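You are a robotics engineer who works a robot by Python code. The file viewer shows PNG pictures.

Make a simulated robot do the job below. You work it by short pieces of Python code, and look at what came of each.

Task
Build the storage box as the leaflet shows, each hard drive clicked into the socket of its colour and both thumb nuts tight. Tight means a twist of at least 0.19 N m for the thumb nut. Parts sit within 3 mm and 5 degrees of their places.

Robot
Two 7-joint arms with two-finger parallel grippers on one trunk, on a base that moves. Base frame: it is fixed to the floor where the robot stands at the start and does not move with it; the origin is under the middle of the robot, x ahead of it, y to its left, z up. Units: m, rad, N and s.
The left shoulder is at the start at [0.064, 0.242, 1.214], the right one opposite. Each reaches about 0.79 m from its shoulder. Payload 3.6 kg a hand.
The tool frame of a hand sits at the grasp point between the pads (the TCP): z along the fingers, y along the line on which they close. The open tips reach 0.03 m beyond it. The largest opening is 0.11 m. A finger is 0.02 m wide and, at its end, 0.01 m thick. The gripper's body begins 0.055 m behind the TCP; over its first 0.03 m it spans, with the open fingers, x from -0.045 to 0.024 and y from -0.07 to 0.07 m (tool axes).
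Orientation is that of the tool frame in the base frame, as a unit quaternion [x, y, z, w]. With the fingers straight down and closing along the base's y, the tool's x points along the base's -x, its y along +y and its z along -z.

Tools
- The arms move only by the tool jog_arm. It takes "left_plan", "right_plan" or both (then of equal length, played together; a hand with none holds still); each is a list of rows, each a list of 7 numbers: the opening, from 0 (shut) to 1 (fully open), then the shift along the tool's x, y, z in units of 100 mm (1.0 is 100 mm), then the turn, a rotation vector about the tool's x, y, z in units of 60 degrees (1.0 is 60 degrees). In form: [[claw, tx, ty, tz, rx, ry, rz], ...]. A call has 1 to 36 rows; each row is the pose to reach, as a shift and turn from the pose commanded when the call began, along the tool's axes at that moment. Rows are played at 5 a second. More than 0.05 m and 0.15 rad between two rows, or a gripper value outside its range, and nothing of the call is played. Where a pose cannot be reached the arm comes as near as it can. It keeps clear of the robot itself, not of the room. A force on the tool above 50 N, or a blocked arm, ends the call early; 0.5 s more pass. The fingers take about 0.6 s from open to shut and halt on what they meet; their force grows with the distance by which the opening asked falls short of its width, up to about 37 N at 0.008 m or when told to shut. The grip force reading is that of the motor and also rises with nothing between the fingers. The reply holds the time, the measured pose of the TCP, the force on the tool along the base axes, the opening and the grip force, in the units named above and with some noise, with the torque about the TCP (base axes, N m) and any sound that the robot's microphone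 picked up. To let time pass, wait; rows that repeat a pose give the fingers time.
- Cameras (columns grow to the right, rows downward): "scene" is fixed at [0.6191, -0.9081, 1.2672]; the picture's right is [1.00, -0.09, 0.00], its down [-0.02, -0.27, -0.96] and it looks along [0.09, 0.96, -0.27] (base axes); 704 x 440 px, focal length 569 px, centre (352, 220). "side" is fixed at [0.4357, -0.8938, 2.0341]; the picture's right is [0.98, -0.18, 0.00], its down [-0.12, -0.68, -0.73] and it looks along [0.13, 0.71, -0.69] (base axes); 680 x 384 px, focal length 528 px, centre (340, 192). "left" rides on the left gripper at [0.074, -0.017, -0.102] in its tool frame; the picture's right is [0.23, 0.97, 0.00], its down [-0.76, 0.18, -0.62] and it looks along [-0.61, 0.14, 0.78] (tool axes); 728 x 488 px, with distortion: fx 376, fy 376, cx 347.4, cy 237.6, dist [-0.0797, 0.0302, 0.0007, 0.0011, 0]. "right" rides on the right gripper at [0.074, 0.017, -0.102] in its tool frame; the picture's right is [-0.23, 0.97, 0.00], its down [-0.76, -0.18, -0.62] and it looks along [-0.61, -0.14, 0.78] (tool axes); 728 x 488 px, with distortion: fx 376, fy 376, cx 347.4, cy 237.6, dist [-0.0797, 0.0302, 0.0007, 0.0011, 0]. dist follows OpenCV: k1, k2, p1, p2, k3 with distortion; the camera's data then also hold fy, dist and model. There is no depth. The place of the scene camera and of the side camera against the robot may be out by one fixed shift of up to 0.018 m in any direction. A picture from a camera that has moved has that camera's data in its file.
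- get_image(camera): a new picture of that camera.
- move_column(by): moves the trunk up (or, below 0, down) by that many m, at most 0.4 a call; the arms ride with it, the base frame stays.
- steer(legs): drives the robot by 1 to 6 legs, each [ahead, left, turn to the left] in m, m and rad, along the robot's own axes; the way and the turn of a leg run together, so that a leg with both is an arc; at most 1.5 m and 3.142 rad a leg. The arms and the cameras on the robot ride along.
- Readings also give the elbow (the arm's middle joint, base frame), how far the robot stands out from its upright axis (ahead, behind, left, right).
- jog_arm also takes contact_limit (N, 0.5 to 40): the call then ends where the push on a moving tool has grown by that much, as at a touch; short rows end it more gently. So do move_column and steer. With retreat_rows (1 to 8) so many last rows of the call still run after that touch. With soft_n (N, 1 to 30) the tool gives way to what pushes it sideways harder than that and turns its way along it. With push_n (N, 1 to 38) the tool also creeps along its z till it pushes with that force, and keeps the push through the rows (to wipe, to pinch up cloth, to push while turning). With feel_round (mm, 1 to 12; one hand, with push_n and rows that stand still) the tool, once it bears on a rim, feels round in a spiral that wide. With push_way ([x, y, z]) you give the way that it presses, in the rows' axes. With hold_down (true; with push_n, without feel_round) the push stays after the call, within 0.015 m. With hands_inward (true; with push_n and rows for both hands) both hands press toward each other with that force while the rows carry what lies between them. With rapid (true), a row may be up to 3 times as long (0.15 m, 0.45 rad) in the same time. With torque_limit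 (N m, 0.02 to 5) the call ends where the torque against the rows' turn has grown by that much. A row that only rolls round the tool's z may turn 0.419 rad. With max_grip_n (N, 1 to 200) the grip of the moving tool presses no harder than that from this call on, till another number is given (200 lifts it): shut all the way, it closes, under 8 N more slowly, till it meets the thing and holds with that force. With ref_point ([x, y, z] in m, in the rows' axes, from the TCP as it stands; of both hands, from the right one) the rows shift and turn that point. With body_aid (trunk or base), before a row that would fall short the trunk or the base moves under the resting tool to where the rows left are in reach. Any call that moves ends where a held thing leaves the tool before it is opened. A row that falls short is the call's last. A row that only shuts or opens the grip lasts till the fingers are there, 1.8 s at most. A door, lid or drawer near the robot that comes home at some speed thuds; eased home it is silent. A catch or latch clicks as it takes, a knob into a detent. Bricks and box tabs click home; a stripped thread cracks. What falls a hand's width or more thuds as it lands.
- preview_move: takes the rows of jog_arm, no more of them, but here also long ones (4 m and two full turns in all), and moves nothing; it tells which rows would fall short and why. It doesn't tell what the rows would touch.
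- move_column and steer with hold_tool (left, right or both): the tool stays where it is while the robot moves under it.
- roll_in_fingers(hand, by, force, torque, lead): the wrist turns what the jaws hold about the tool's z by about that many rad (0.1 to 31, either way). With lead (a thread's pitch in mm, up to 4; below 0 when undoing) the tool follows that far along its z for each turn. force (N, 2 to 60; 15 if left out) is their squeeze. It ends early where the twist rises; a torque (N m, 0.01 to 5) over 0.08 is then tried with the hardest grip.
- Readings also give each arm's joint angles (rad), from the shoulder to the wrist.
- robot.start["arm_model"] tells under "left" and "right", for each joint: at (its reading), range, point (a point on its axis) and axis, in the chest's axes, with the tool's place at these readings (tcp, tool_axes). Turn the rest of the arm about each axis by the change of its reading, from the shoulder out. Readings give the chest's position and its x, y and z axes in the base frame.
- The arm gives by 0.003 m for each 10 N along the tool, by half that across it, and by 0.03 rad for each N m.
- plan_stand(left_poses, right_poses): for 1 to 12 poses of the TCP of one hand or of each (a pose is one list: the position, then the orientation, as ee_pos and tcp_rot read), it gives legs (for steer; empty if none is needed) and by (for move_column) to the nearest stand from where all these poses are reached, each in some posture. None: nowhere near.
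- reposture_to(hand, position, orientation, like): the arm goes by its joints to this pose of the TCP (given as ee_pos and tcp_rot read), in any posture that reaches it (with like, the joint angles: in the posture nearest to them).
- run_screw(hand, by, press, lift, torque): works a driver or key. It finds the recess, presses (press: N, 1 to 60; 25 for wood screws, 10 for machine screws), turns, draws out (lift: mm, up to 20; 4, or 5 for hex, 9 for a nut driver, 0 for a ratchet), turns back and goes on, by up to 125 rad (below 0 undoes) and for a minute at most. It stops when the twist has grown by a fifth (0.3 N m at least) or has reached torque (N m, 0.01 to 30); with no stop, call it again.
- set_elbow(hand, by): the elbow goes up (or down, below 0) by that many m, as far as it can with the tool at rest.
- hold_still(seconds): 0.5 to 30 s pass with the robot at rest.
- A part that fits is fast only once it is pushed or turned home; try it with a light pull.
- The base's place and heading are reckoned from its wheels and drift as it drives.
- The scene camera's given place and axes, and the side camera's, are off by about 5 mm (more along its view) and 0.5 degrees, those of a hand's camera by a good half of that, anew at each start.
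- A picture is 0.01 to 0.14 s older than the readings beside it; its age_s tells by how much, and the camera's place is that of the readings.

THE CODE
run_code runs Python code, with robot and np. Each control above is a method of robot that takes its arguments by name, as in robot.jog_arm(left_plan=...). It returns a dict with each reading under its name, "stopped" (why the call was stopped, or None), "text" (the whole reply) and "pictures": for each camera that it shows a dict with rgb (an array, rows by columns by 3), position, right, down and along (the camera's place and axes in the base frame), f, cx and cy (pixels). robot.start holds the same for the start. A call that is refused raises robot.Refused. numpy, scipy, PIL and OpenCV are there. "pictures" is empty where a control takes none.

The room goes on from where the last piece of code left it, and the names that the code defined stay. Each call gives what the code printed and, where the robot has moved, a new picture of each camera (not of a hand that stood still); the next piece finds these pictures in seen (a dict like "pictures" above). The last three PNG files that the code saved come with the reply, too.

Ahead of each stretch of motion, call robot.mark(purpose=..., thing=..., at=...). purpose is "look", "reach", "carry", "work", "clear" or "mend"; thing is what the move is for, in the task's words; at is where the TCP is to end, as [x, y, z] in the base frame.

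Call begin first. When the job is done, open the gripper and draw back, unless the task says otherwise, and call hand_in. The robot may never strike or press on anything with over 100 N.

Request:
begin()

```text
The code runs in /workdir/runs/start0.
time_s: 0.0
left_ee_pos: [0.2795, 0.3727, 1.1938]
left_tcp_rot: [-0.001, 1.0, 0.0, 0.0]
left_wrist_force: [-0.2, -0.2, -0.1]
left_moment: [0.03, 0.0, 0.01]
left_width: 0.1101
left_gripper_force: 0.1
left_joint angles: [0.506, 2.382, -0.157, 2.283, 2.826, -1.588, 0.855]
left_elbow: [0.01, 0.4589, 1.4336]
right_ee_pos: [0.5091, -0.3554, 1.1916]
right_tcp_rot: [0.002, 1.0, -0.001, -0.001]
right_wrist_force: [-0.3, -0.2, 0.4]
right_moment: [0.01, -0.01, -0.01]
right_width: 0.11
right_gripper_force: 0.1
right_joint angles: [2.229, 0.911, -1.84, 1.447, -2.054, 2.211, 2.88]
right_elbow: [0.2517, -0.468, 1.3174]
trunk travel left (down, up): [-0.33, 0.434]
robot x, y, heading: [0.0042, -0.0006, -0.003]
stands out: [0.558, 0.27, 0.536, 0.541]
chest position: [0.0442, 0.0001, 1.2154]
chest axes: [[0.9925, 0.0, -0.1226], [0.0, 1.0, 0.0], [0.1226, 0.0, 0.9925]]
at 0 s; pictures: scene, right, left, side
```

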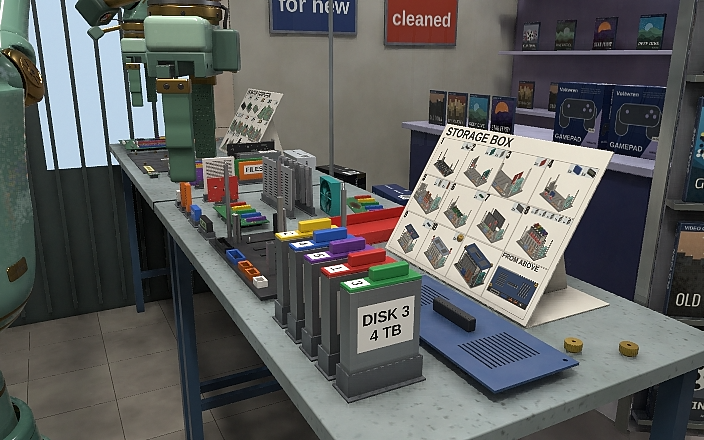

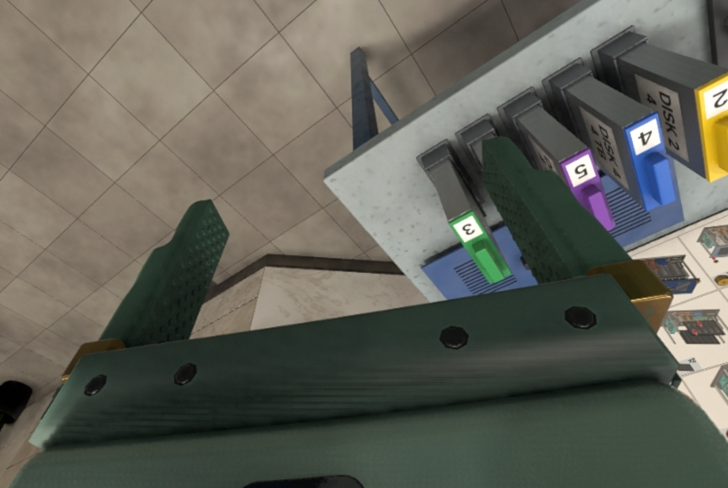

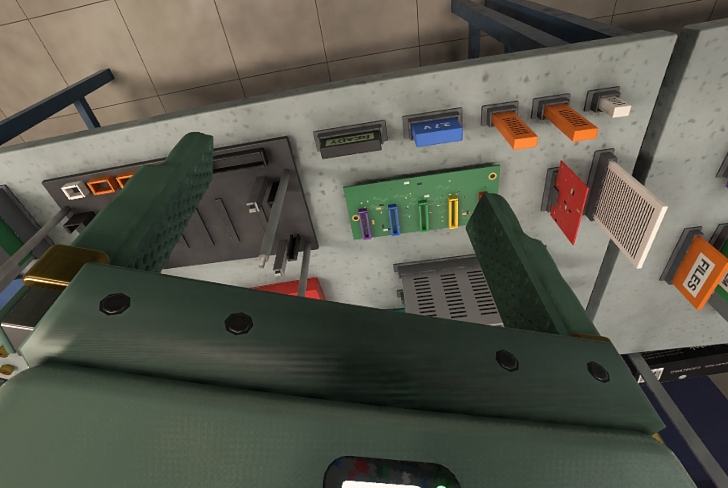

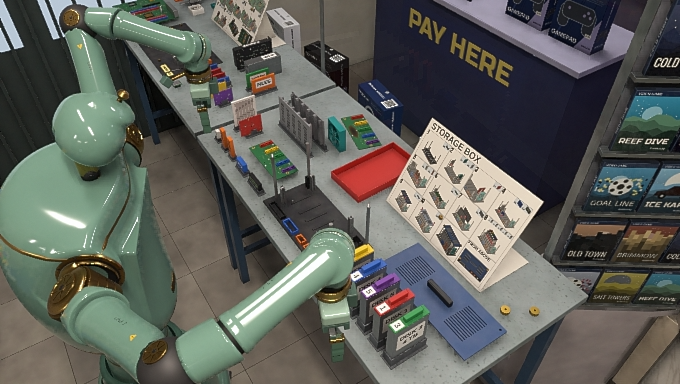

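```python
from PIL import Image
import cv2, os, json
print(os.getcwd())
print(robot.start.keys())
P=robot.start['pictures']
for k,v in P.items():
    print(k,{a:(b if a!='rgb' else b.shape) for a,b in v.items()})
def crop(img,box,s,name):
    im=Image.fromarray(img).crop(box)
    im=im.resize((int(im.width*s),int(im.height*s)),Image.LANCZOS); im.save(name)
crop(P['scene']['rgb'],(380,110,630,340),5,'a.png')
crop(P['side']['rgb'],(370,100,560,300),6,'b.png')
crop(P['side']['rgb'],(190,70,450,290),5,'c.png')
print(robot.start['arm_model'])
print([m for m in dir(robot) if not m.startswith('_')])
```

```text
/workdir/runs/start0
dict_keys(['stopped', 'text', 'time_s', 'left_ee_pos', 'left_tcp_rot', 'left_wrist_force', 'left_moment', 'left_width', 'left_gripper_force', 'left_joint angles', 'left_elbow', 'right_ee_pos', 'right_tcp_rot', 'right_wrist_force', 'right_moment', 'right_width', 'right_gripper_force', 'right_joint angles', 'right_elbow', 'trunk travel left (down, up)', 'robot x, y, heading', 'stands out', 'chest position', 'chest axes', 'pictures', 'arm_model'])
scene {'position': array([ 0.6191, -0.9081,  1.2672]), 'right': array([ 0.9958, -0.0916,  0.    ]), 'down': array([-0.0247, -0.2683, -0.963 ]), 'along': array([ 0.0882,  0.959 , -0.2695]), 'f': 568.7, 'cx': 352.0, 'cy': 220.0, 'age_s': 0.023, 'rgb': (440, 704, 3)}
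right {'position': array([ 0.4344, -0.3377,  1.2947]), 'right': array([2.288e-01, 9.735e-01, 4.000e-04]), 'down': array([ 0.7614, -0.1792,  0.6231]), 'along': array([ 0.6067, -0.1422, -0.7821]), 'f': 376.0, 'cx': 347.4, 'cy': 237.6, 'fy': 376.0, 'dist': array([-0.0797,  0.0302,  0.0007,  0.0011,  0.    ]), 'model': 'radial', 'age_s': 0.033, 'rgb': (488, 728, 3)}
left {'position': array([0.2062, 0.3549, 1.2953]), 'right': array([-2.281e-01,  9.737e-01, -3.000e-04]), 'down': array([0.7608, 0.1785, 0.6239]), 'along': array([ 0.6075,  0.1421, -0.7815]), 'f': 376.0, 'cx': 347.4, 'cy': 237.6, 'fy': 376.0, 'dist': array([-0.0797,  0.0302,  0.0007,  0.0011,  0.    ]), 'model': 'radial', 'age_s': 0.05, 'rgb': (488, 728, 3)}
side {'position': array([ 0.4357, -0.8938,  2.0341]), 'right': array([ 0.9839, -0.1789,  0.    ]), 'down': array([-0.123 , -0.6769, -0.7258]), 'along': array([ 0.1298,  0.7141, -0.6879]), 'f': 527.5, 'cx': 340.0, 'cy': 192.0, 'age_s': 0.053, 'rgb': (384, 680, 3)}
{'left': {'at': [0.50649, 2.3829, -0.15795, 2.28376, 2.82499, -1.58842, 0.85591], 'range': [[-1.15192, 2.96706], [-0.40143, 2.56563], [-2.56563, 2.56563], [0.03491, 2.51327], [-2.86234, 2.86234], [-2.86234, 2.86234], [-3.00197, 3.00197]], 'point': [[0.0195, 0.1737, 0.0002], [0.0195, 0.2417, 0.0002], [-0.0135, 0.3061, 0.0596], [-0.0637, 0.4597, 0.2094], [0.0311, 0.4435, 0.2193], [0.2119, 0.3723, 0.1951], [0.2187, 0.3723, 0.1405]], 'axis': [[0.0, -1.0, 0.0], [0.8743, 0.0, 0.4855], [0.3523, -0.688, -0.6345], [0.1923, 0.7167, -0.6703], [-0.9233, 0.3636, 0.1239], [-0.7097, -0.5683, 0.4162], [-0.1233, 0.0007, 0.9924]], 'slides': [False, False, False, False, False, False, False], 'tcp': [0.2353, 0.3722, 0.0065], 'tool_axes': [[-0.9924, -0.0016, -0.1233], [-0.0015, 1.0, -0.0009], [0.1233, -0.0007, -0.9924]]},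 'right': {'at': [2.22966, 0.91159, -1.8394, 1.44688, -2.05355, 2.21203, 2.88014], 'range': [[-1.15192, 2.96706], [-0.40143, 2.56563], [-2.56563, 2.56563], [0.03491, 2.51327], [-2.86234, 2.86234], [-2.86234, 2.86234], [-3.00197, 3.00197]], 'point': [[0.0195, -0.1737, 0.0002], [0.0195, -0.2417, 0.0002], [0.0648, -0.3157, 0.0353], [0.1929, -0.4711, 0.1247], [0.2796, -0.4511, 0.1624], [0.44, -0.3555, 0.2215], [0.4467, -0.3555, 0.1669]], 'axis': [[0.0, -1.0, 0.0], [0.6125, 0.0, -0.7905], [0.4841, -0.7905, 0.3751], [-0.4247, 0.1625, 0.8906], [0.819, 0.4882, 0.3014], [0.2844, 0.8365, -0.4683], [0.1228, 0.0006, -0.9924]], 'slides': [False, False, False, False, False, False, False], 'tcp': [0.4633, -0.3554, 0.0329], 'tool_axes': [[-0.9924, 0.0011, -0.1228], [0.001, 1.0, 0.0007], [0.1228, 0.0006, -0.9924]]}}
['Refused', 'start']
at 0 s; pictures: a.png, b.png, c.png
```

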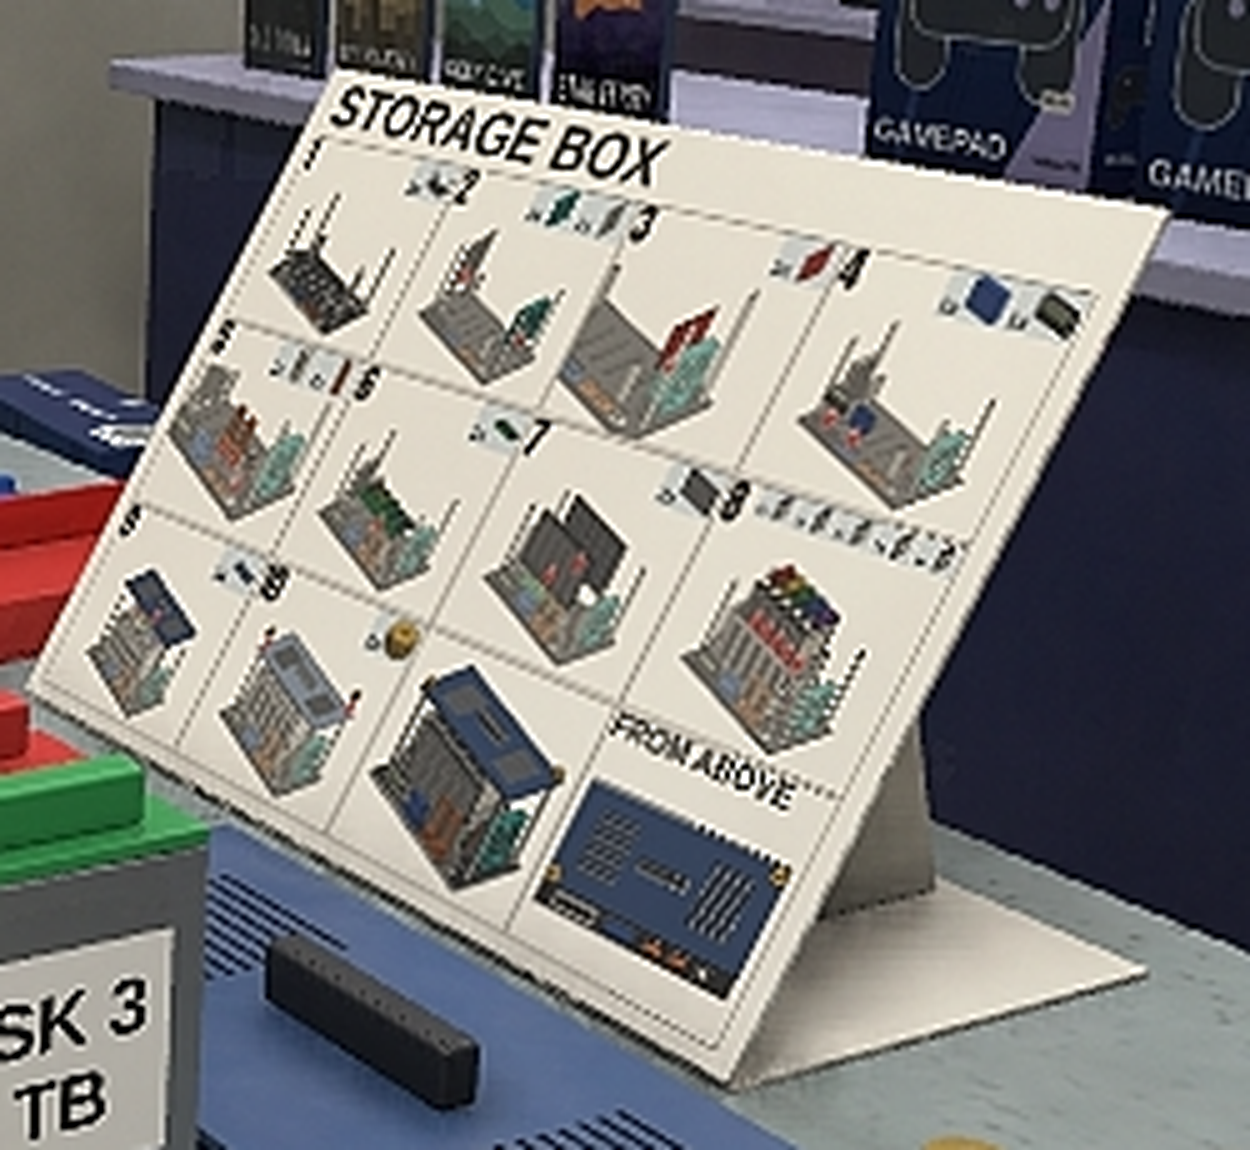

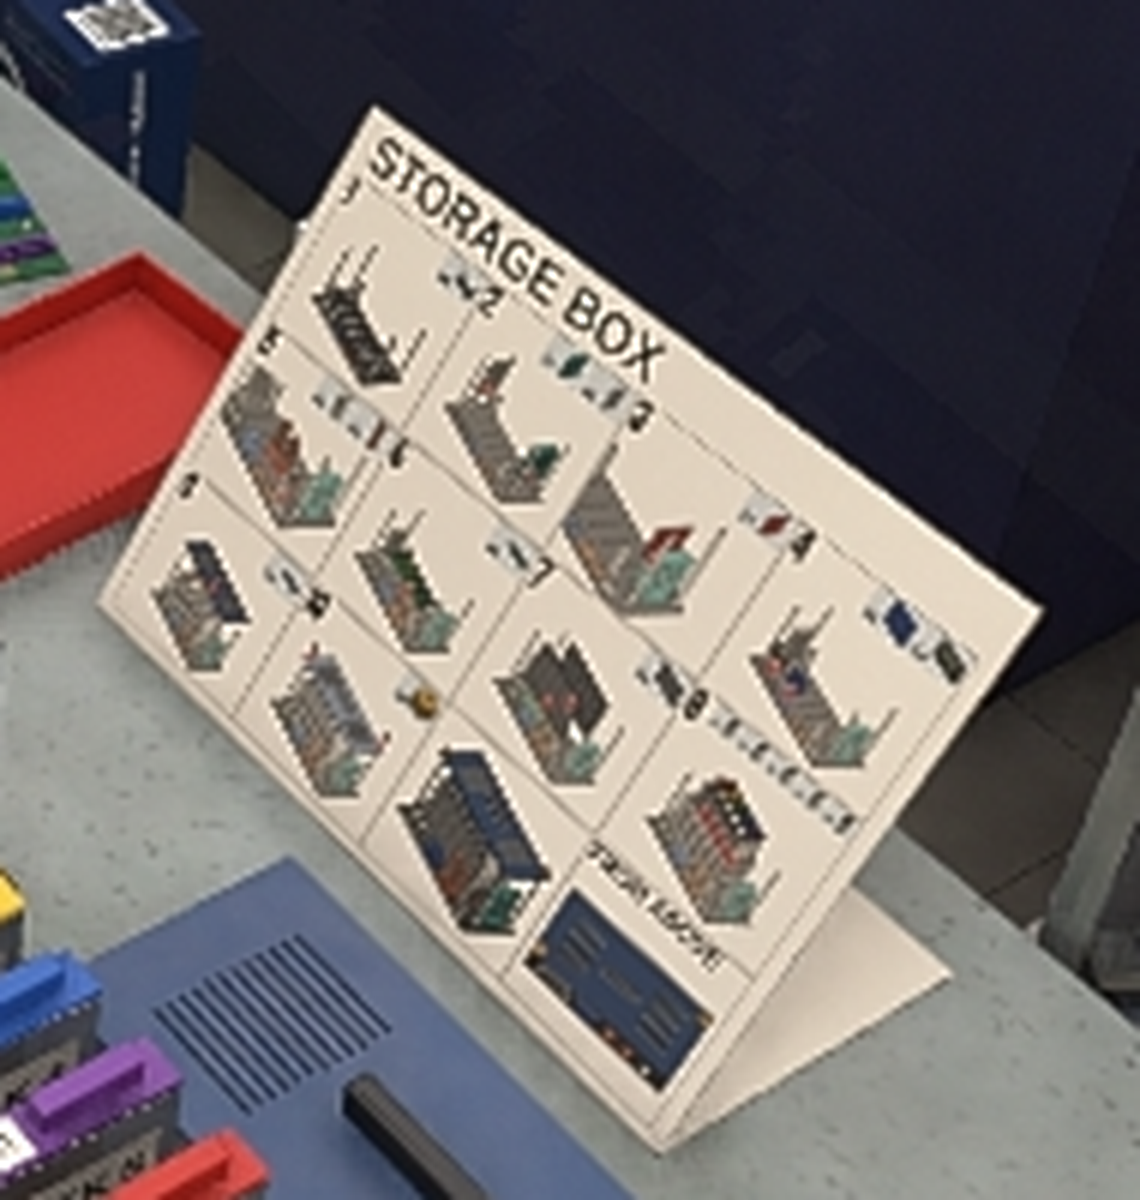

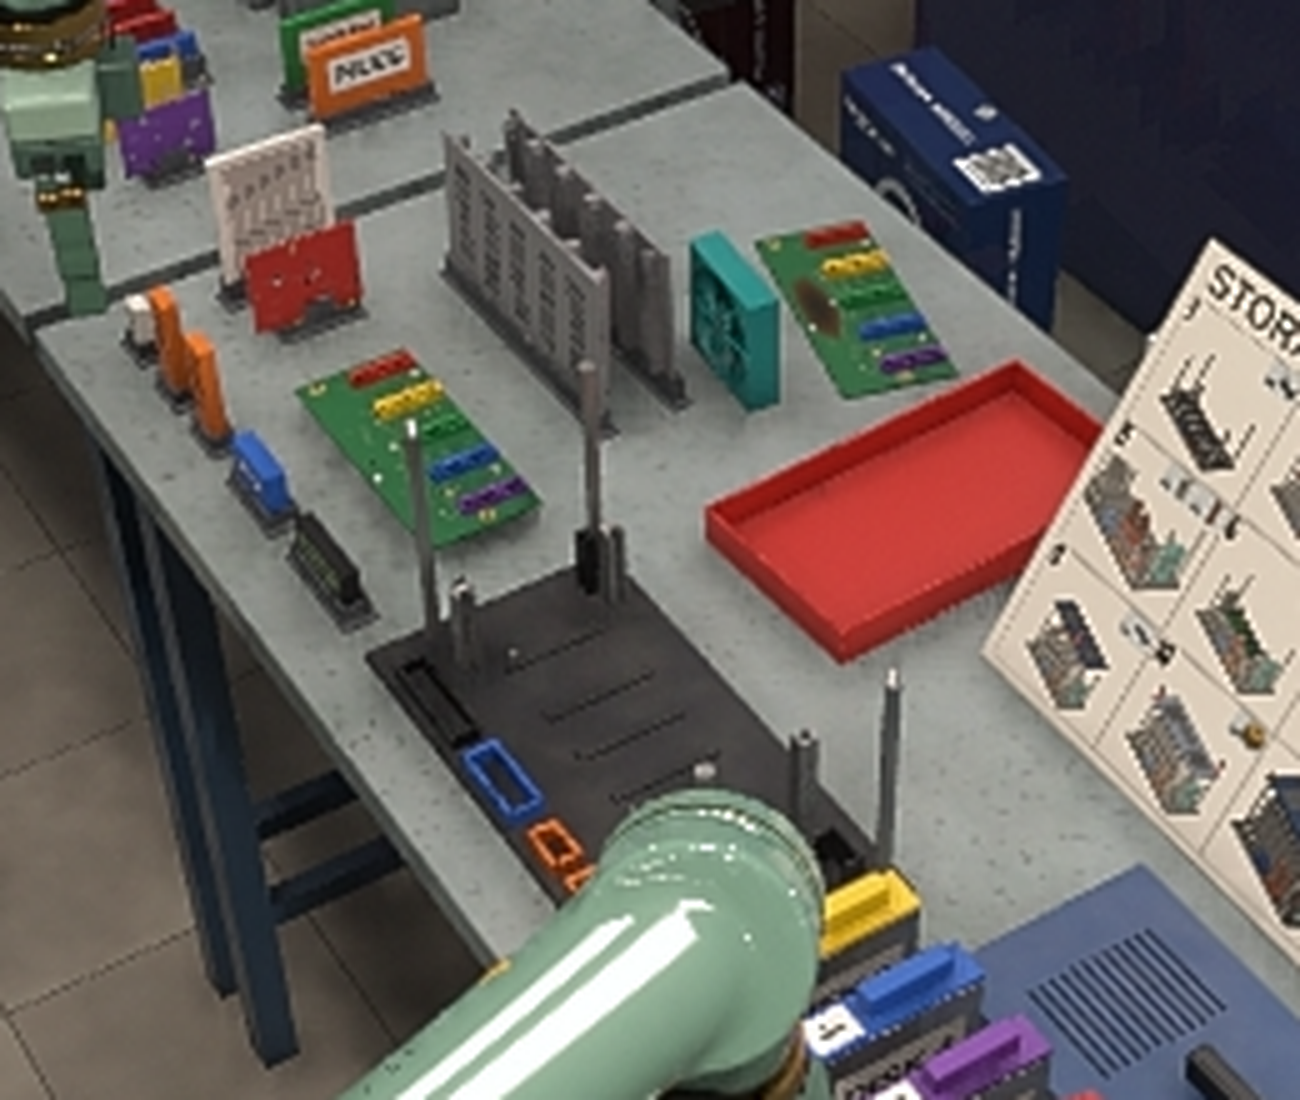

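```python
import time
from scipy.spatial.transform import Rotation as Rot
r=robot.get_image(camera='scene'); print(r.keys()); print(r['text'])
def grab(cam,n=4):
    ims=[];p=None
    for i in range(n):
        p=robot.get_image(camera=cam)['pictures'][cam]; ims.append(p['rgb'].astype(np.float32))
    q=dict(p); q['rgb']=np.clip(np.mean(ims,0)+.5,0,255).astype(np.uint8); return q
S0=grab('scene',8); D0=grab('side',8); L0=grab('left',6); R0=grab('right',6)
crop(S0['rgb'],(150,130,430,330),5,'a.png')
crop(L0['rgb'],(280,20,700,330),3.4,'b.png')
crop(L0['rgb'],(0,110,350,330),4,'c.png')
```

```text
dict_keys(['stopped', 'text', 'taken', 'pictures'])
taken
at 0 s; pictures: a.png, b.png, c.png
```

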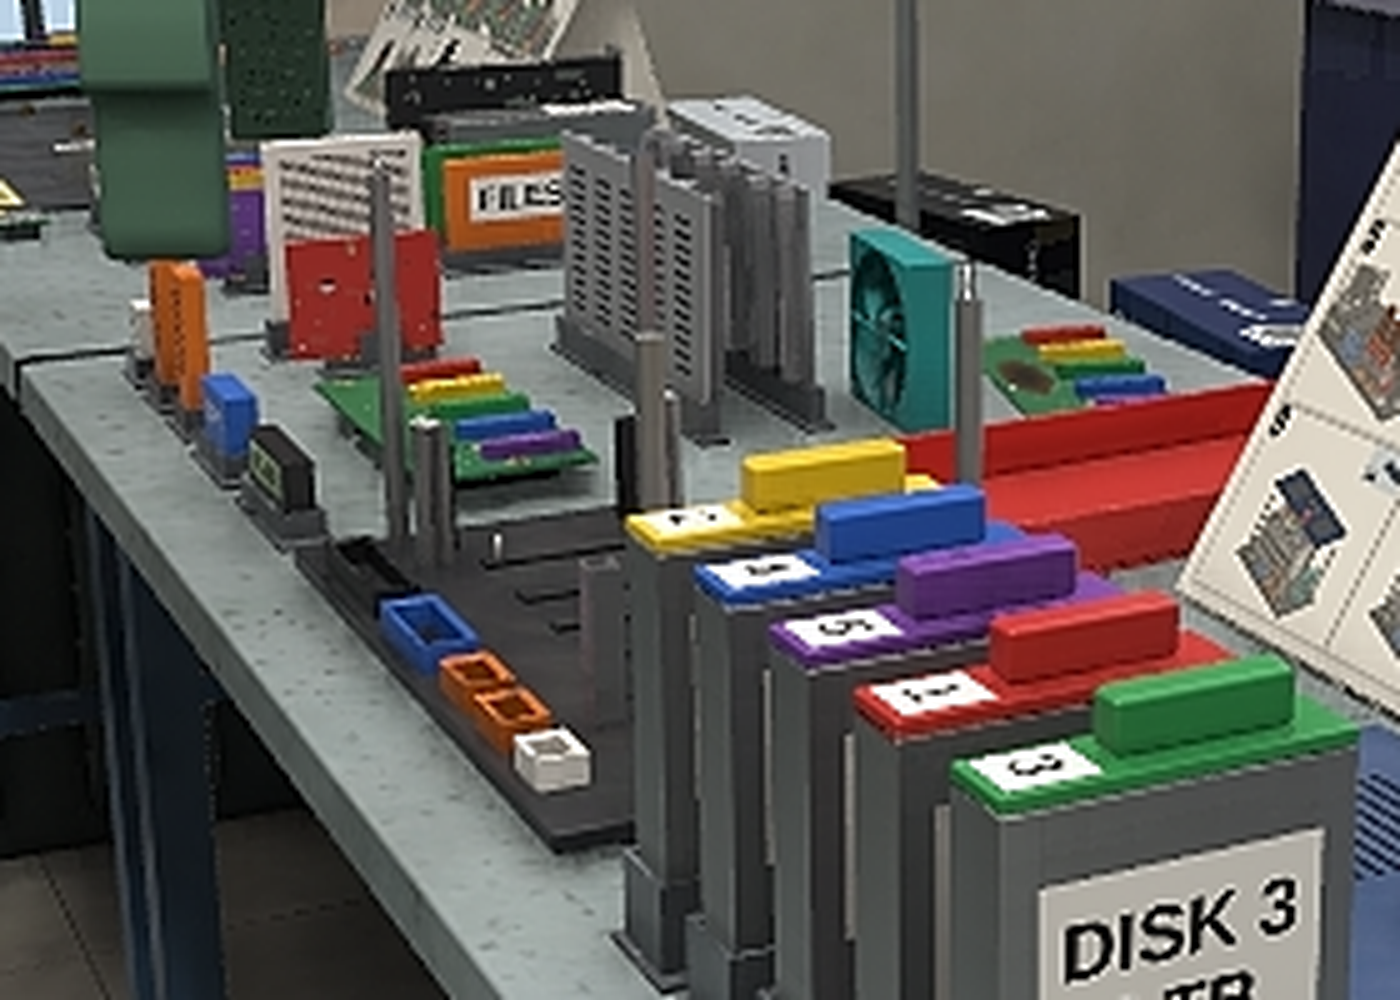

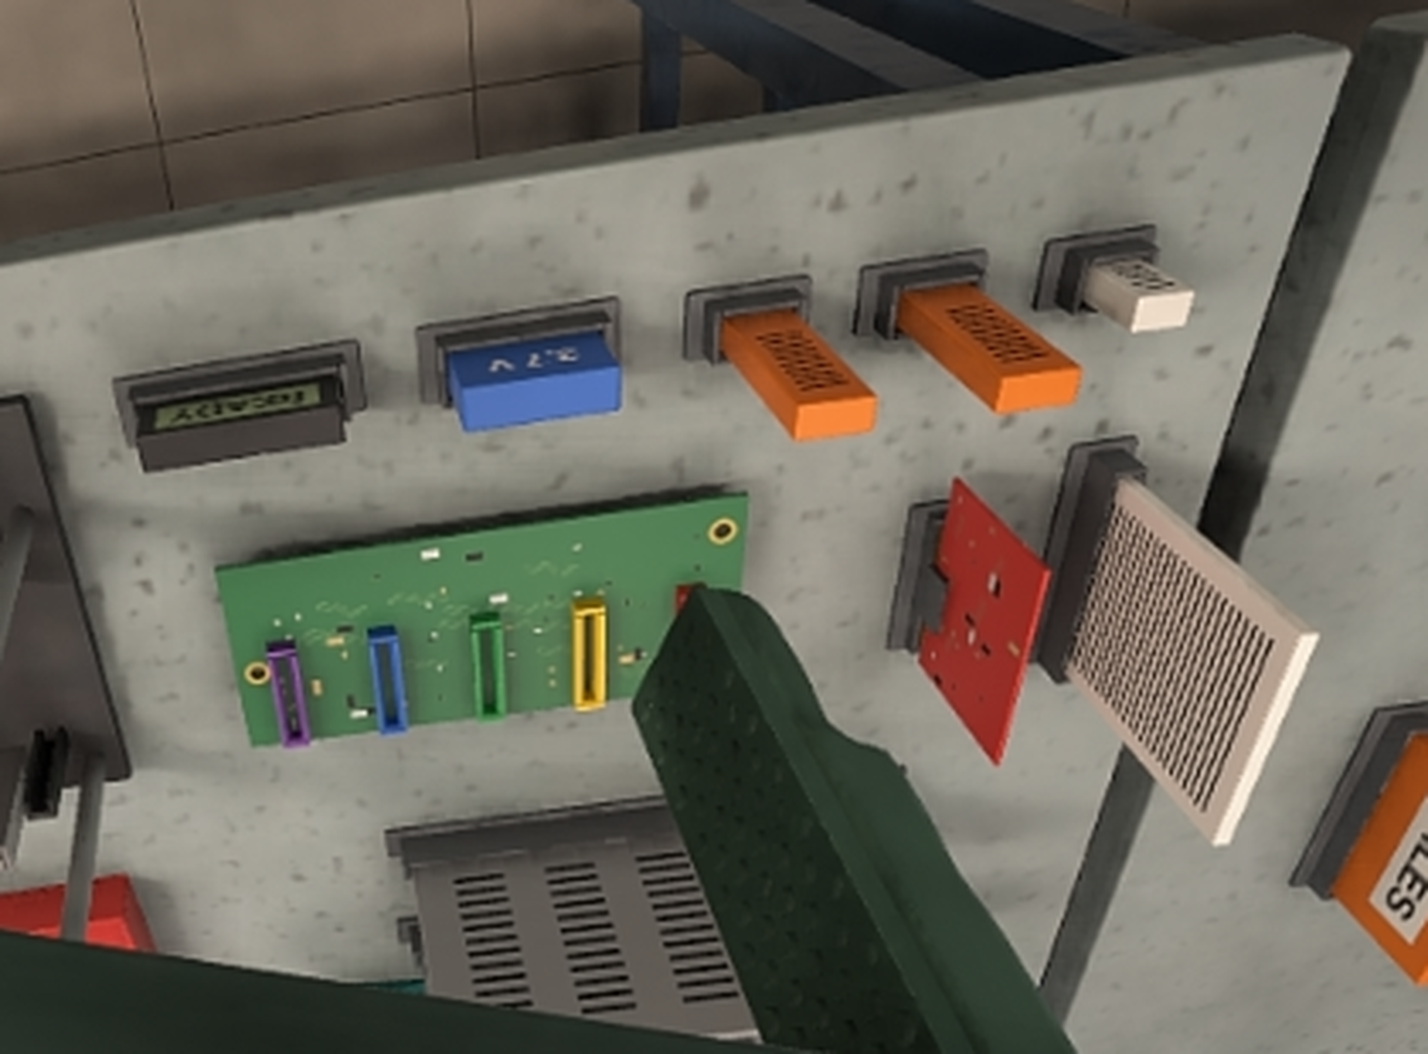

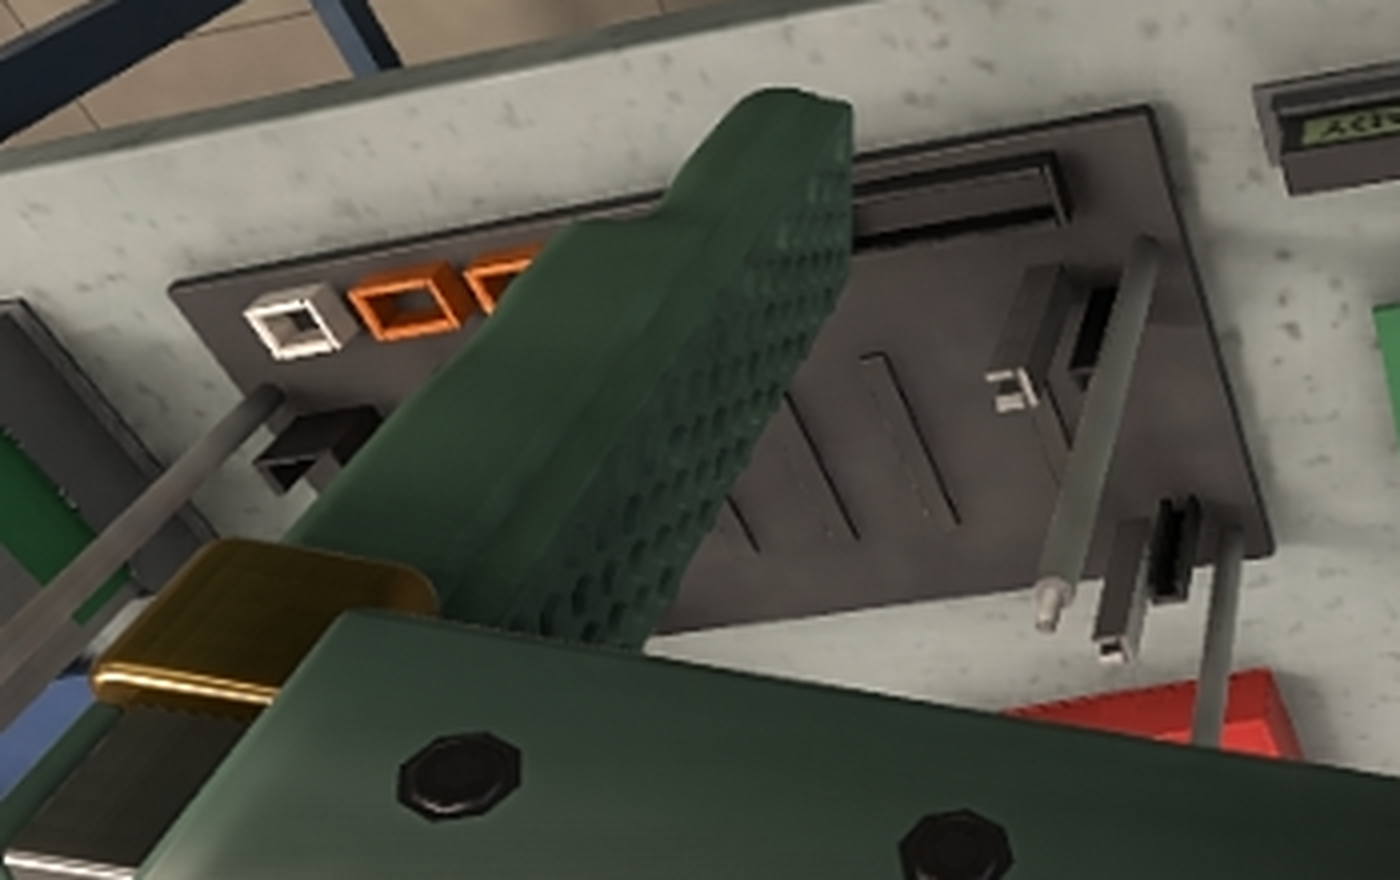

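```python
def ray(c,uv):
    uv=np.asarray(uv,float)
    if 'dist' in c:
        K=np.array([[c['f'],0,c['cx']],[0,c.get('fy',c['f']),c['cy']],[0,0,1.]])
        xy=cv2.undistortPointsIter(uv.reshape(1,1,2),K,np.array(c['dist'],float),None,None,(3,50,1e-9)).ravel()
    else: xy=np.array([(uv[0]-c['cx'])/c['f'],(uv[1]-c['cy'])/c['f']])
    d=np.array(c['along'])+xy[0]*np.array(c['right'])+xy[1]*np.array(c['down'])
    return np.array(c['position'],float),d/np.linalg.norm(d)
def proj(c,X):
    X=np.atleast_2d(X)-np.array(c['position'])
    z=X@c['along'];x=X@c['right']/z;y=X@c['down']/z
    if 'dist' in c:
        k1,k2,p1,p2,k3=c['dist'];r2=x*x+y*y;g=1+k1*r2+k2*r2*r2+k3*r2**3
        x,y=x*g+2*p1*x*y+p2*(r2+2*x*x),y*g+p1*(r2+2*y*y)+2*p2*x*y
    return np.stack([c['cx']+c['f']*x,c['cy']+c.get('fy',c['f'])*y],-1).squeeze()
def tri(*obs):
    A=np.zeros((3,3));b=np.zeros(3)
    for c,uv in obs:
        o,d=ray(c,uv);M=np.eye(3)-np.outer(d,d);A+=M;b+=M@o
    X=np.linalg.solve(A,b)
    return X,[np.round(proj(c,X)-uv,1) for c,uv in obs]
def onz(c,uv,z):
    o,d=ray(c,uv);return o+d*(z-o[2])/d[2]
np.set_printoptions(precision=4,suppress=True,linewidth=160)
print('leaf TL',tri((S0,(380+332/5,110+70/5)),(D0,(370+374/6,100+105/6))))
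print('leaf TR',tri((S0,(380+1172/5,110+210/5)),(D0,(370+1046/6,100+608/6))))
print('leaf BL',tri((S0,(380+28/5,110+690/5)),(D0,(370+98/6,100+603/6))))
print('leaf BR',tri((S0,(380+735/5,110+1087/5)),(D0,(370+660/6,100+1153/6))))
print('base corner FL',tri((S0,(150+297/5,130+553/5)),(D0,(190+367/5,70+655/5)),(L0,(1150/4,110+105/4))))
print('post FL top',tri((S0,(150+378/5,130+155/5)),(D0,(190+412/5,70+425/5)),(L0,(1047/4,110+625/4))))
print('post BR top',tri((S0,(150+965/5,130+265/5)),(D0,(190+893/5,70+673/5))))
print('table corner',tri((S0,(150+22/5,130+368/5)),(D0,(190+35/5,70+333/5)),(L0,(280+1348/3.4,20+52/3.4))))
print('nut1',tri((S0,(573,342)),(D0,(505,309))))
print('nut2',tri((S0,(629,345)),(D0,(535,311))))
print('disk3 top',tri((S0,(389,266)),(D0,(412,316)),(R0,(492,262))))
```

```text
leaf TL (array([0.9301, 0.3011, 1.1357]), [array([-1.8,  0.4]), array([ 1.3, -0.2])])
leaf TR (array([ 1.0948, -0.0803,  1.132 ]), [array([-3. ,  0.4]), array([1.8, 0.1])])
leaf BL (array([0.7936, 0.242 , 0.8788]), [array([-1.8,  0.4]), array([ 1.2, -0.3])])
leaf BR (array([ 0.957 , -0.1367,  0.8713]), [array([-2.5,  0.3]), array([ 1.4, -0. ])])
base corner FL (array([0.4084, 0.3251, 0.8721]), [array([-1.9,  3.9]), array([-0.9, -2.1]), array([-2.3,  5.5])])
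post FL top (array([0.4547, 0.3298, 1.0492]), [array([-1.6,  4.4]), array([-0.4, -2.3]), array([-3.6,  5.6])])
post BR top (array([0.6881, 0.055 , 1.0626]), [array([-2.3,  0.6]), array([ 1.5, -0.4])])
table corner (array([0.1991, 0.7   , 0.8733]), [array([-2. ,  1.7]), array([-0.4, -2. ]), array([-6.5,  5.1])])
nut1 (array([ 0.9971, -0.2041,  0.8801]), [array([-2.7,  0.2]), array([1.5, 0.1])])
nut2 (array([ 1.0681, -0.2258,  0.8836]), [array([-2.6,  0. ]), array([1.4, 0.2])])
disk3 top (array([ 0.7184, -0.2575,  1.0177]), [array([-5.1,  5.4]), array([ 0.8, -3.4]), array([-3.6,  4.5])])
at 0 s; pictures: none, as the robot has not moved
```

```python
ZT=0.865
a=onz(S0,(153,204),ZT);b=onz(S0,(326,436),ZT)
print(a,b,np.degrees(np.arctan2(*(a-b)[[1,0]]))-90)
a=onz(L0,(280+1348/3.4,20+52/3.4),ZT);b=onz(L0,(0,152),ZT)
print(a,b,np.degrees(np.arctan2(*(a-b)[[1,0]]))-90)
a=onz(R0,(600,0),ZT);b=onz(R0,(326,181),ZT)
print(a,b,np.degrees(np.arctan2(*(a-b)[[1,0]]))-90)
YAW=np.radians(23.0)
def toT(X): 
    c,s=np.cos(YAW),np.sin(YAW);return np.array([c*X[0]+s*X[1],-s*X[0]+c*X[1],X[2]])
def frT(X): 
    c,s=np.cos(YAW),np.sin(YAW);return np.array([c*X[0]-s*X[1],s*X[0]+c*X[1],X[2]])
sc=lambda x,y:(150+x/5,130+y/5)
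sd=lambda x,y:(190+x/5,70+y/5)
items={'fan top':((900,245),(735,265)),'wall1 near top':((710,195),(603,275)),'wall1 far top':((567,135),(448,135)),'wall2 near top':((805,190),(665,252)),
'filter top L':((263,143),(208,160)),'filter top R':((418,135),(322,127)),'red top L':((287,240),(245,255)),'red top R':((437,232),(355,222)),
'white top':((143,302),(137,302)),'or2 top':((185,268),(200,342)),'bat top':((228,385),(255,455)),'disp top':((282,440),(330,540)),
'board nearR':((598,458),(542,505)),'board farL':((315,385),(297,390)),'postBL':((650,140),(587,365)),'postFL':((378,155),(412,425)),'postBR':((965,265),(893,673)),'yel handle':((820,452),(862,895))}
for k,(p,q) in items.items():
    X,e=tri((S0,sc(*p)),(D0,sd(*q)));print(k,toT(X),e)
for k,p,q in [('lid handle',(453,307),(440,289)),('nut1',(573,342),(505,309)),('nut2',(629,345),(535,311)),('d3',(389,266),(412,316)),('leafBL',(385.6,248),(386.3,200.5)),('leafTR',(614.4,152),(544.3,201.3))]:
    X,e=tri((S0,p),(D0,q));print(k,toT(X),e)
print(toT(onz(S0,(153,204),ZT)),toT(onz(R0,(326,181),ZT)),toT(onz(R0,(358,48),0)),toT(onz(D0,(245,282),0)))
crop(D0['rgb'],(0,0,680,384),2.2,'a.png')
crop(S0['rgb'],(0,0,704,440),2,'b.png')
```

```text
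[0.1884 0.7488 0.865 ] [ 0.6402 -0.3628  0.865 ] 22.11635742857365
[0.1932 0.7099 0.865 ] [ 0.505  -0.0383  0.865 ] 22.622416925981767
[ 0.5286 -0.0996  0.865 ] [ 0.6692 -0.4214  0.865 ] 23.598330775413928
fan top [0.852  0.2368 0.969 ] [array([-1.5,  0.4]), array([ 1.1, -0.4])]
wall1 near top [0.7455 0.233  1.0056] [array([-1.2,  0.3]), array([ 0.9, -0.3])]
wall1 far top [0.7401 0.4317 1.0073] [array([-1.6,  0.4]), array([ 1.2, -0.5])]
wall2 near top [0.7967 0.2353 1.003 ] [array([-1.9,  0.5]), array([ 1.4, -0.5])]
filter top L [0.5874 0.4991 1.005 ] [array([-1.4,  0.4]), array([ 1. , -0.5])]
filter top R [0.6737 0.4953 1.0032] [array([-1.6,  0.5]), array([ 1.2, -0.5])]
red top L [0.5828 0.4429 0.9605] [array([-1.6,  0.5]), array([ 1.2, -0.5])]
red top R [0.6654 0.4397 0.9578] [array([-1.5,  0.4]), array([ 1.1, -0.5])]
white top [0.5118 0.4789 0.9267] [array([-1.4,  0.4]), array([ 1. , -0.5])]
or2 top [0.5114 0.3609 0.9678] [array([-1.3,  0.4]), array([ 0.9, -0.5])]
bat top [0.511  0.2877 0.9229] [array([-1.9,  0.6]), array([ 1.3, -0.6])]
disp top [0.514  0.1901 0.919 ] [array([-1.2,  0.4]), array([ 0.8, -0.4])]
board nearR [0.6566 0.1684 0.8964] [array([-1.8,  0.5]), array([ 1.2, -0.5])]
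board farL [0.5735 0.3622 0.899 ] [array([-1.2,  0.4]), array([ 0.8, -0.4])]
postBL [0.6588 0.0968 1.0593] [array([-2.9,  0.7]), array([ 2. , -0.7])]
postFL [0.5409 0.1017 1.062 ] [array([-1.7,  0.5]), array([ 1.2, -0.5])]
postBR [ 0.6549 -0.2182  1.0626] [array([-2.3,  0.6]), array([ 1.5, -0.4])]
yel handle [ 0.5635 -0.3111  1.0321] [array([ 1.5, -0.4]), array([-0.9,  0.3])]
lid handle [ 0.7228 -0.4502  0.908 ] [array([-1.8,  0.3]), array([ 1.1, -0.2])]
nut1 [ 0.8381 -0.5775  0.8801] [array([-2.7,  0.2]), array([1.5, 0.1])]
nut2 [ 0.895  -0.6252  0.8836] [array([-2.6,  0. ]), array([1.4, 0.2])]
d3 [ 0.5534 -0.5307  1.029 ] [array([-4.5,  1. ]), array([ 2.4, -0.5])]
leafBL [ 0.825  -0.0872  0.8788] [array([-1.8,  0.4]), array([ 1.2, -0.3])]
leafTR [ 0.9765 -0.5016  1.132 ] [array([-3. ,  0.4]), array([1.8, 0.1])]
[0.466  0.6156 0.865 ] [ 0.4513 -0.6494  0.865 ] [ 0.497  -0.6062  0.    ] [0.5118 0.5291 0.    ]
at 0 s; pictures: a.png, b.png
```

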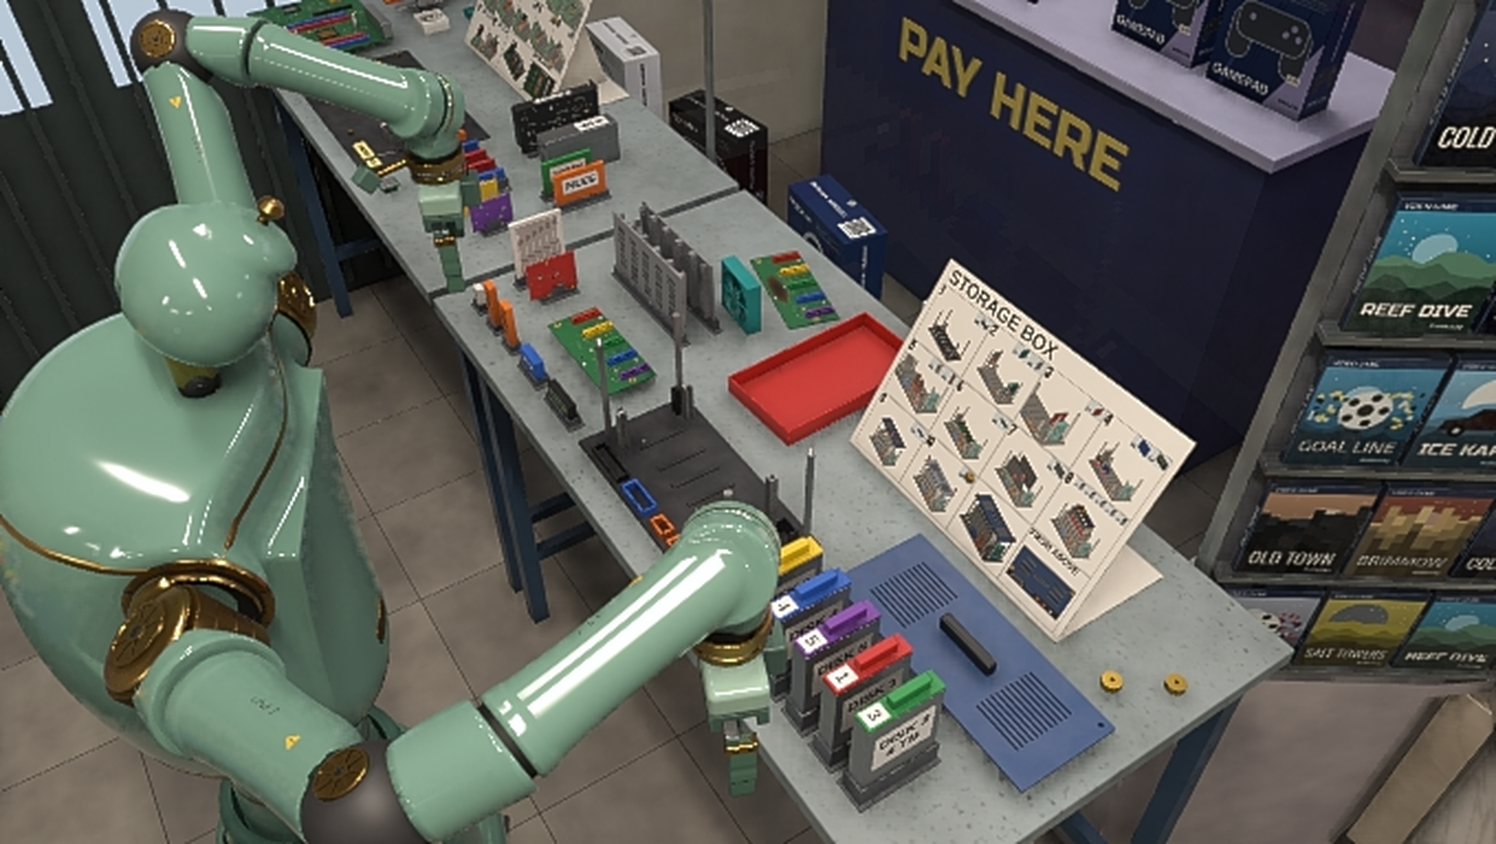

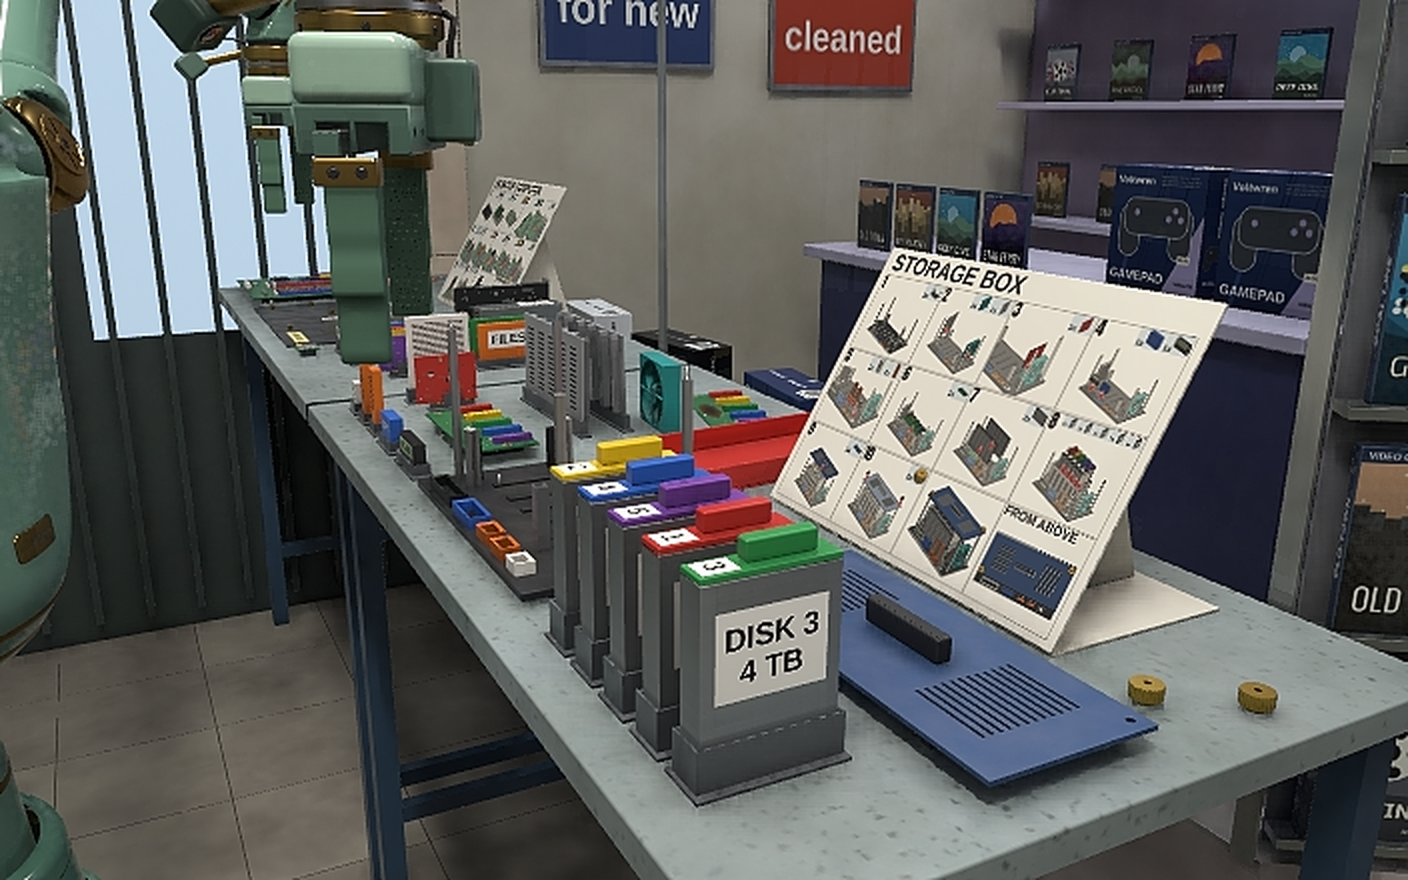

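```python
AM=robot.start['arm_model']
def fk_chest(h,q,full=False):
    m=AM[h];R=np.eye(3);t=np.zeros(3);pts=[];axs=[]
    for i in range(7):
        p=np.array(m['point'][i]);a=np.array(m['axis'][i]);a=a/np.linalg.norm(a)
        pts.append(R@p+t);axs.append(R@a)
        Ri=Rot.from_rotvec(a*(q[i]-m['at'][i])).as_matrix()
        t=t+R@(p-Ri@p);R=R@Ri
    tcp=R@np.array(m['tcp'])+t;Rt=R@np.array(m['tool_axes']).T
    return (tcp,Rt,np.array(pts),np.array(axs)) if full else (tcp,Rt)
st=robot.start
Cp=np.array(st['chest position']);CR=np.array(st['chest axes']).T
for h in('left','right'):
    p,R,pts,ax=fk_chest(h,st[h+'_joint angles'],True);print(Cp+CR@p,st[h+'_ee_pos']);print((CR@R).T); print((Cp+pts@CR.T))
    print(np.linalg.norm(pts[3]-pts[1]),np.linalg.norm(pts[5]-pts[3]),np.linalg.norm(p-pts[5]))
for uv in [(35,260),(35,200),(30,300),(44,85),(15,420),(38,438)]:
    o,d=ray(S0,uv);s=-(o[:2]@d[:2])/(d[:2]@d[:2]);print(uv,o+s*d)
def Rdown(yaw,pitch=0,roll=0):
    # tool down, yawed about base z; pitch about tool y; roll about tool x
    return Rot.from_euler('z',yaw)*Rot.from_quat([0,1,0,0])*Rot.from_euler('y',pitch)*Rot.from_euler('x',roll)
def pose(u,v,z,yaw=0): return list(frT([u,v,z]))+list(Rdown(YAW+np.radians(yaw)).as_quat())
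for name,L,Rr in [('fanonly',[pose(.852,.237,.95,90)],None),('fanonly-',[pose(.852,.237,.95,-90)],None),
  ('leftall',[pose(.852,.237,.95,-90),pose(.63,.5,.99),pose(.51,.48,.92,-90),pose(.6,-.2,.95),pose(.6,-.2,1.15),pose(.5,-.2,.92,-90)],None),
  ('nuts',None,[pose(.895,-.625,.89),pose(.54,.1,1.08)])]:
    try:
        kw={}
        if L: kw['left_poses']=L
        if Rr: kw['right_poses']=Rr
        r=robot.plan_stand(**kw);print(name,r['text'])
    except Exception as e: print(name,e)
```

```text
[0.2788 0.372  1.1931] [0.2795, 0.3727, 1.1938]
[[-1.0001 -0.0007 -0.0013]
 [-0.0007  1.     -0.0026]
 [ 0.0013 -0.0025 -1.0001]]
[[0.0636 0.1738 1.2132]
 [0.0636 0.2418 1.2132]
 [0.0382 0.3063 1.2762]
 [0.0068 0.46   1.4309]
 [0.1021 0.4437 1.4292]
 [0.2786 0.3724 1.3832]
 [0.2787 0.3723 1.3281]]
0.31338615243516826 0.289479899900801 0.1900461259884805
[ 0.5083 -0.3553  1.1908] [0.5091, -0.3554, 1.1916]
[[-1.      0.0001 -0.0001]
 [ 0.0001  1.     -0.0007]
 [ 0.0001 -0.0007 -1.    ]]
[[ 0.0636 -0.1736  1.2132]
 [ 0.0636 -0.2416  1.2132]
 [ 0.1129 -0.3156  1.2425]
 [ 0.2511 -0.4709  1.3154]
 [ 0.3418 -0.4508  1.3421]
 [ 0.5083 -0.3551  1.3809]
 [ 0.5082 -0.3552  1.3258]]
0.3133562990759341 0.2894684929193818 0.19003383909221103
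(35, 260) [0.1551 0.0733 0.9333]
(35, 200) [0.1688 0.0771 1.0395]
(30, 300) [0.1385 0.0682 0.8609]
(44, 85) [0.2064 0.0857 1.2293]
(15, 420) [0.0875 0.0486 0.634 ]
(38, 438) [0.116  0.0603 0.5851]
fanonly legs: [[0.225, 0.075, 0.0]]
by: 0.0
fanonly- legs: [[0.225, 0.075, 0.0]]
by: 0.0
leftall legs: [[0.225, 0.075, 0.0]]
by: 0.0
nuts legs: [[0.3, -0.075, 0.0], [0.0, 0.0, 1.047]]
by: -0.1
at 0 s; pictures: scene, side
```

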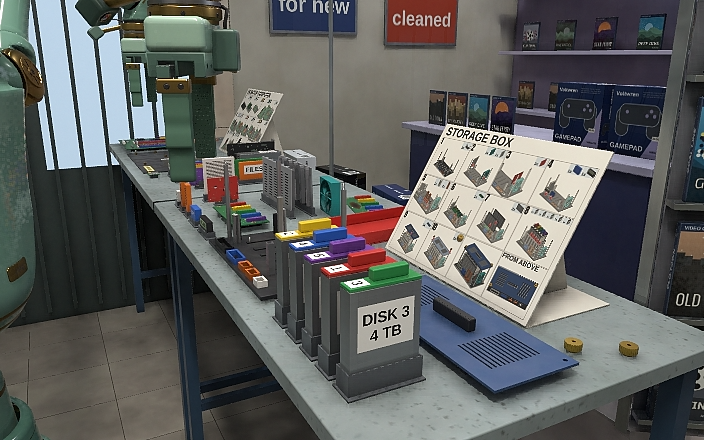

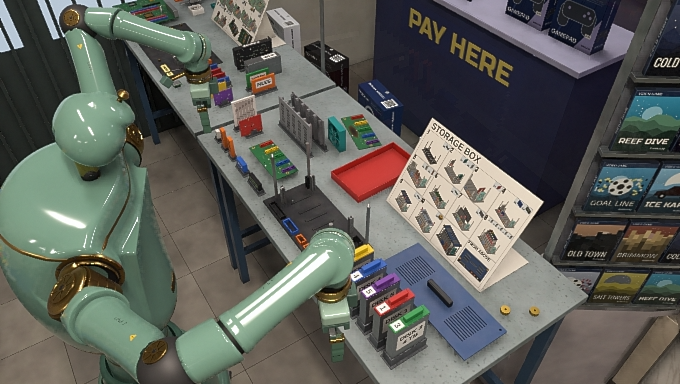

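```python
crop(S0['rgb'],(50,0,270,200),6,'a.png')
crop(D0['rgb'],(150,20,260,150),8,'b.png')
crop(D0['rgb'],(280,220,400,380),7,'c.png')
def onplane(c,uv,p0,n):
    o,d=ray(c,uv);return o+d*((np.array(p0)-o)@n)/(d@n)
tcp=np.array(st['right_ee_pos'])
print(proj(S0,tcp),proj(S0,tcp+[0,-0.055,-0.03]),proj(S0,tcp+[0,0.055,-0.03]),proj(S0,R0['position']),proj(S0,L0['position']))
```

```text
[183.5441 143.4637] [174.1537 186.6117] [195.816  164.5652] [95.3432 29.8666] [95.3031 46.6827]
at 0 s; pictures: a.png, b.png, c.png
```

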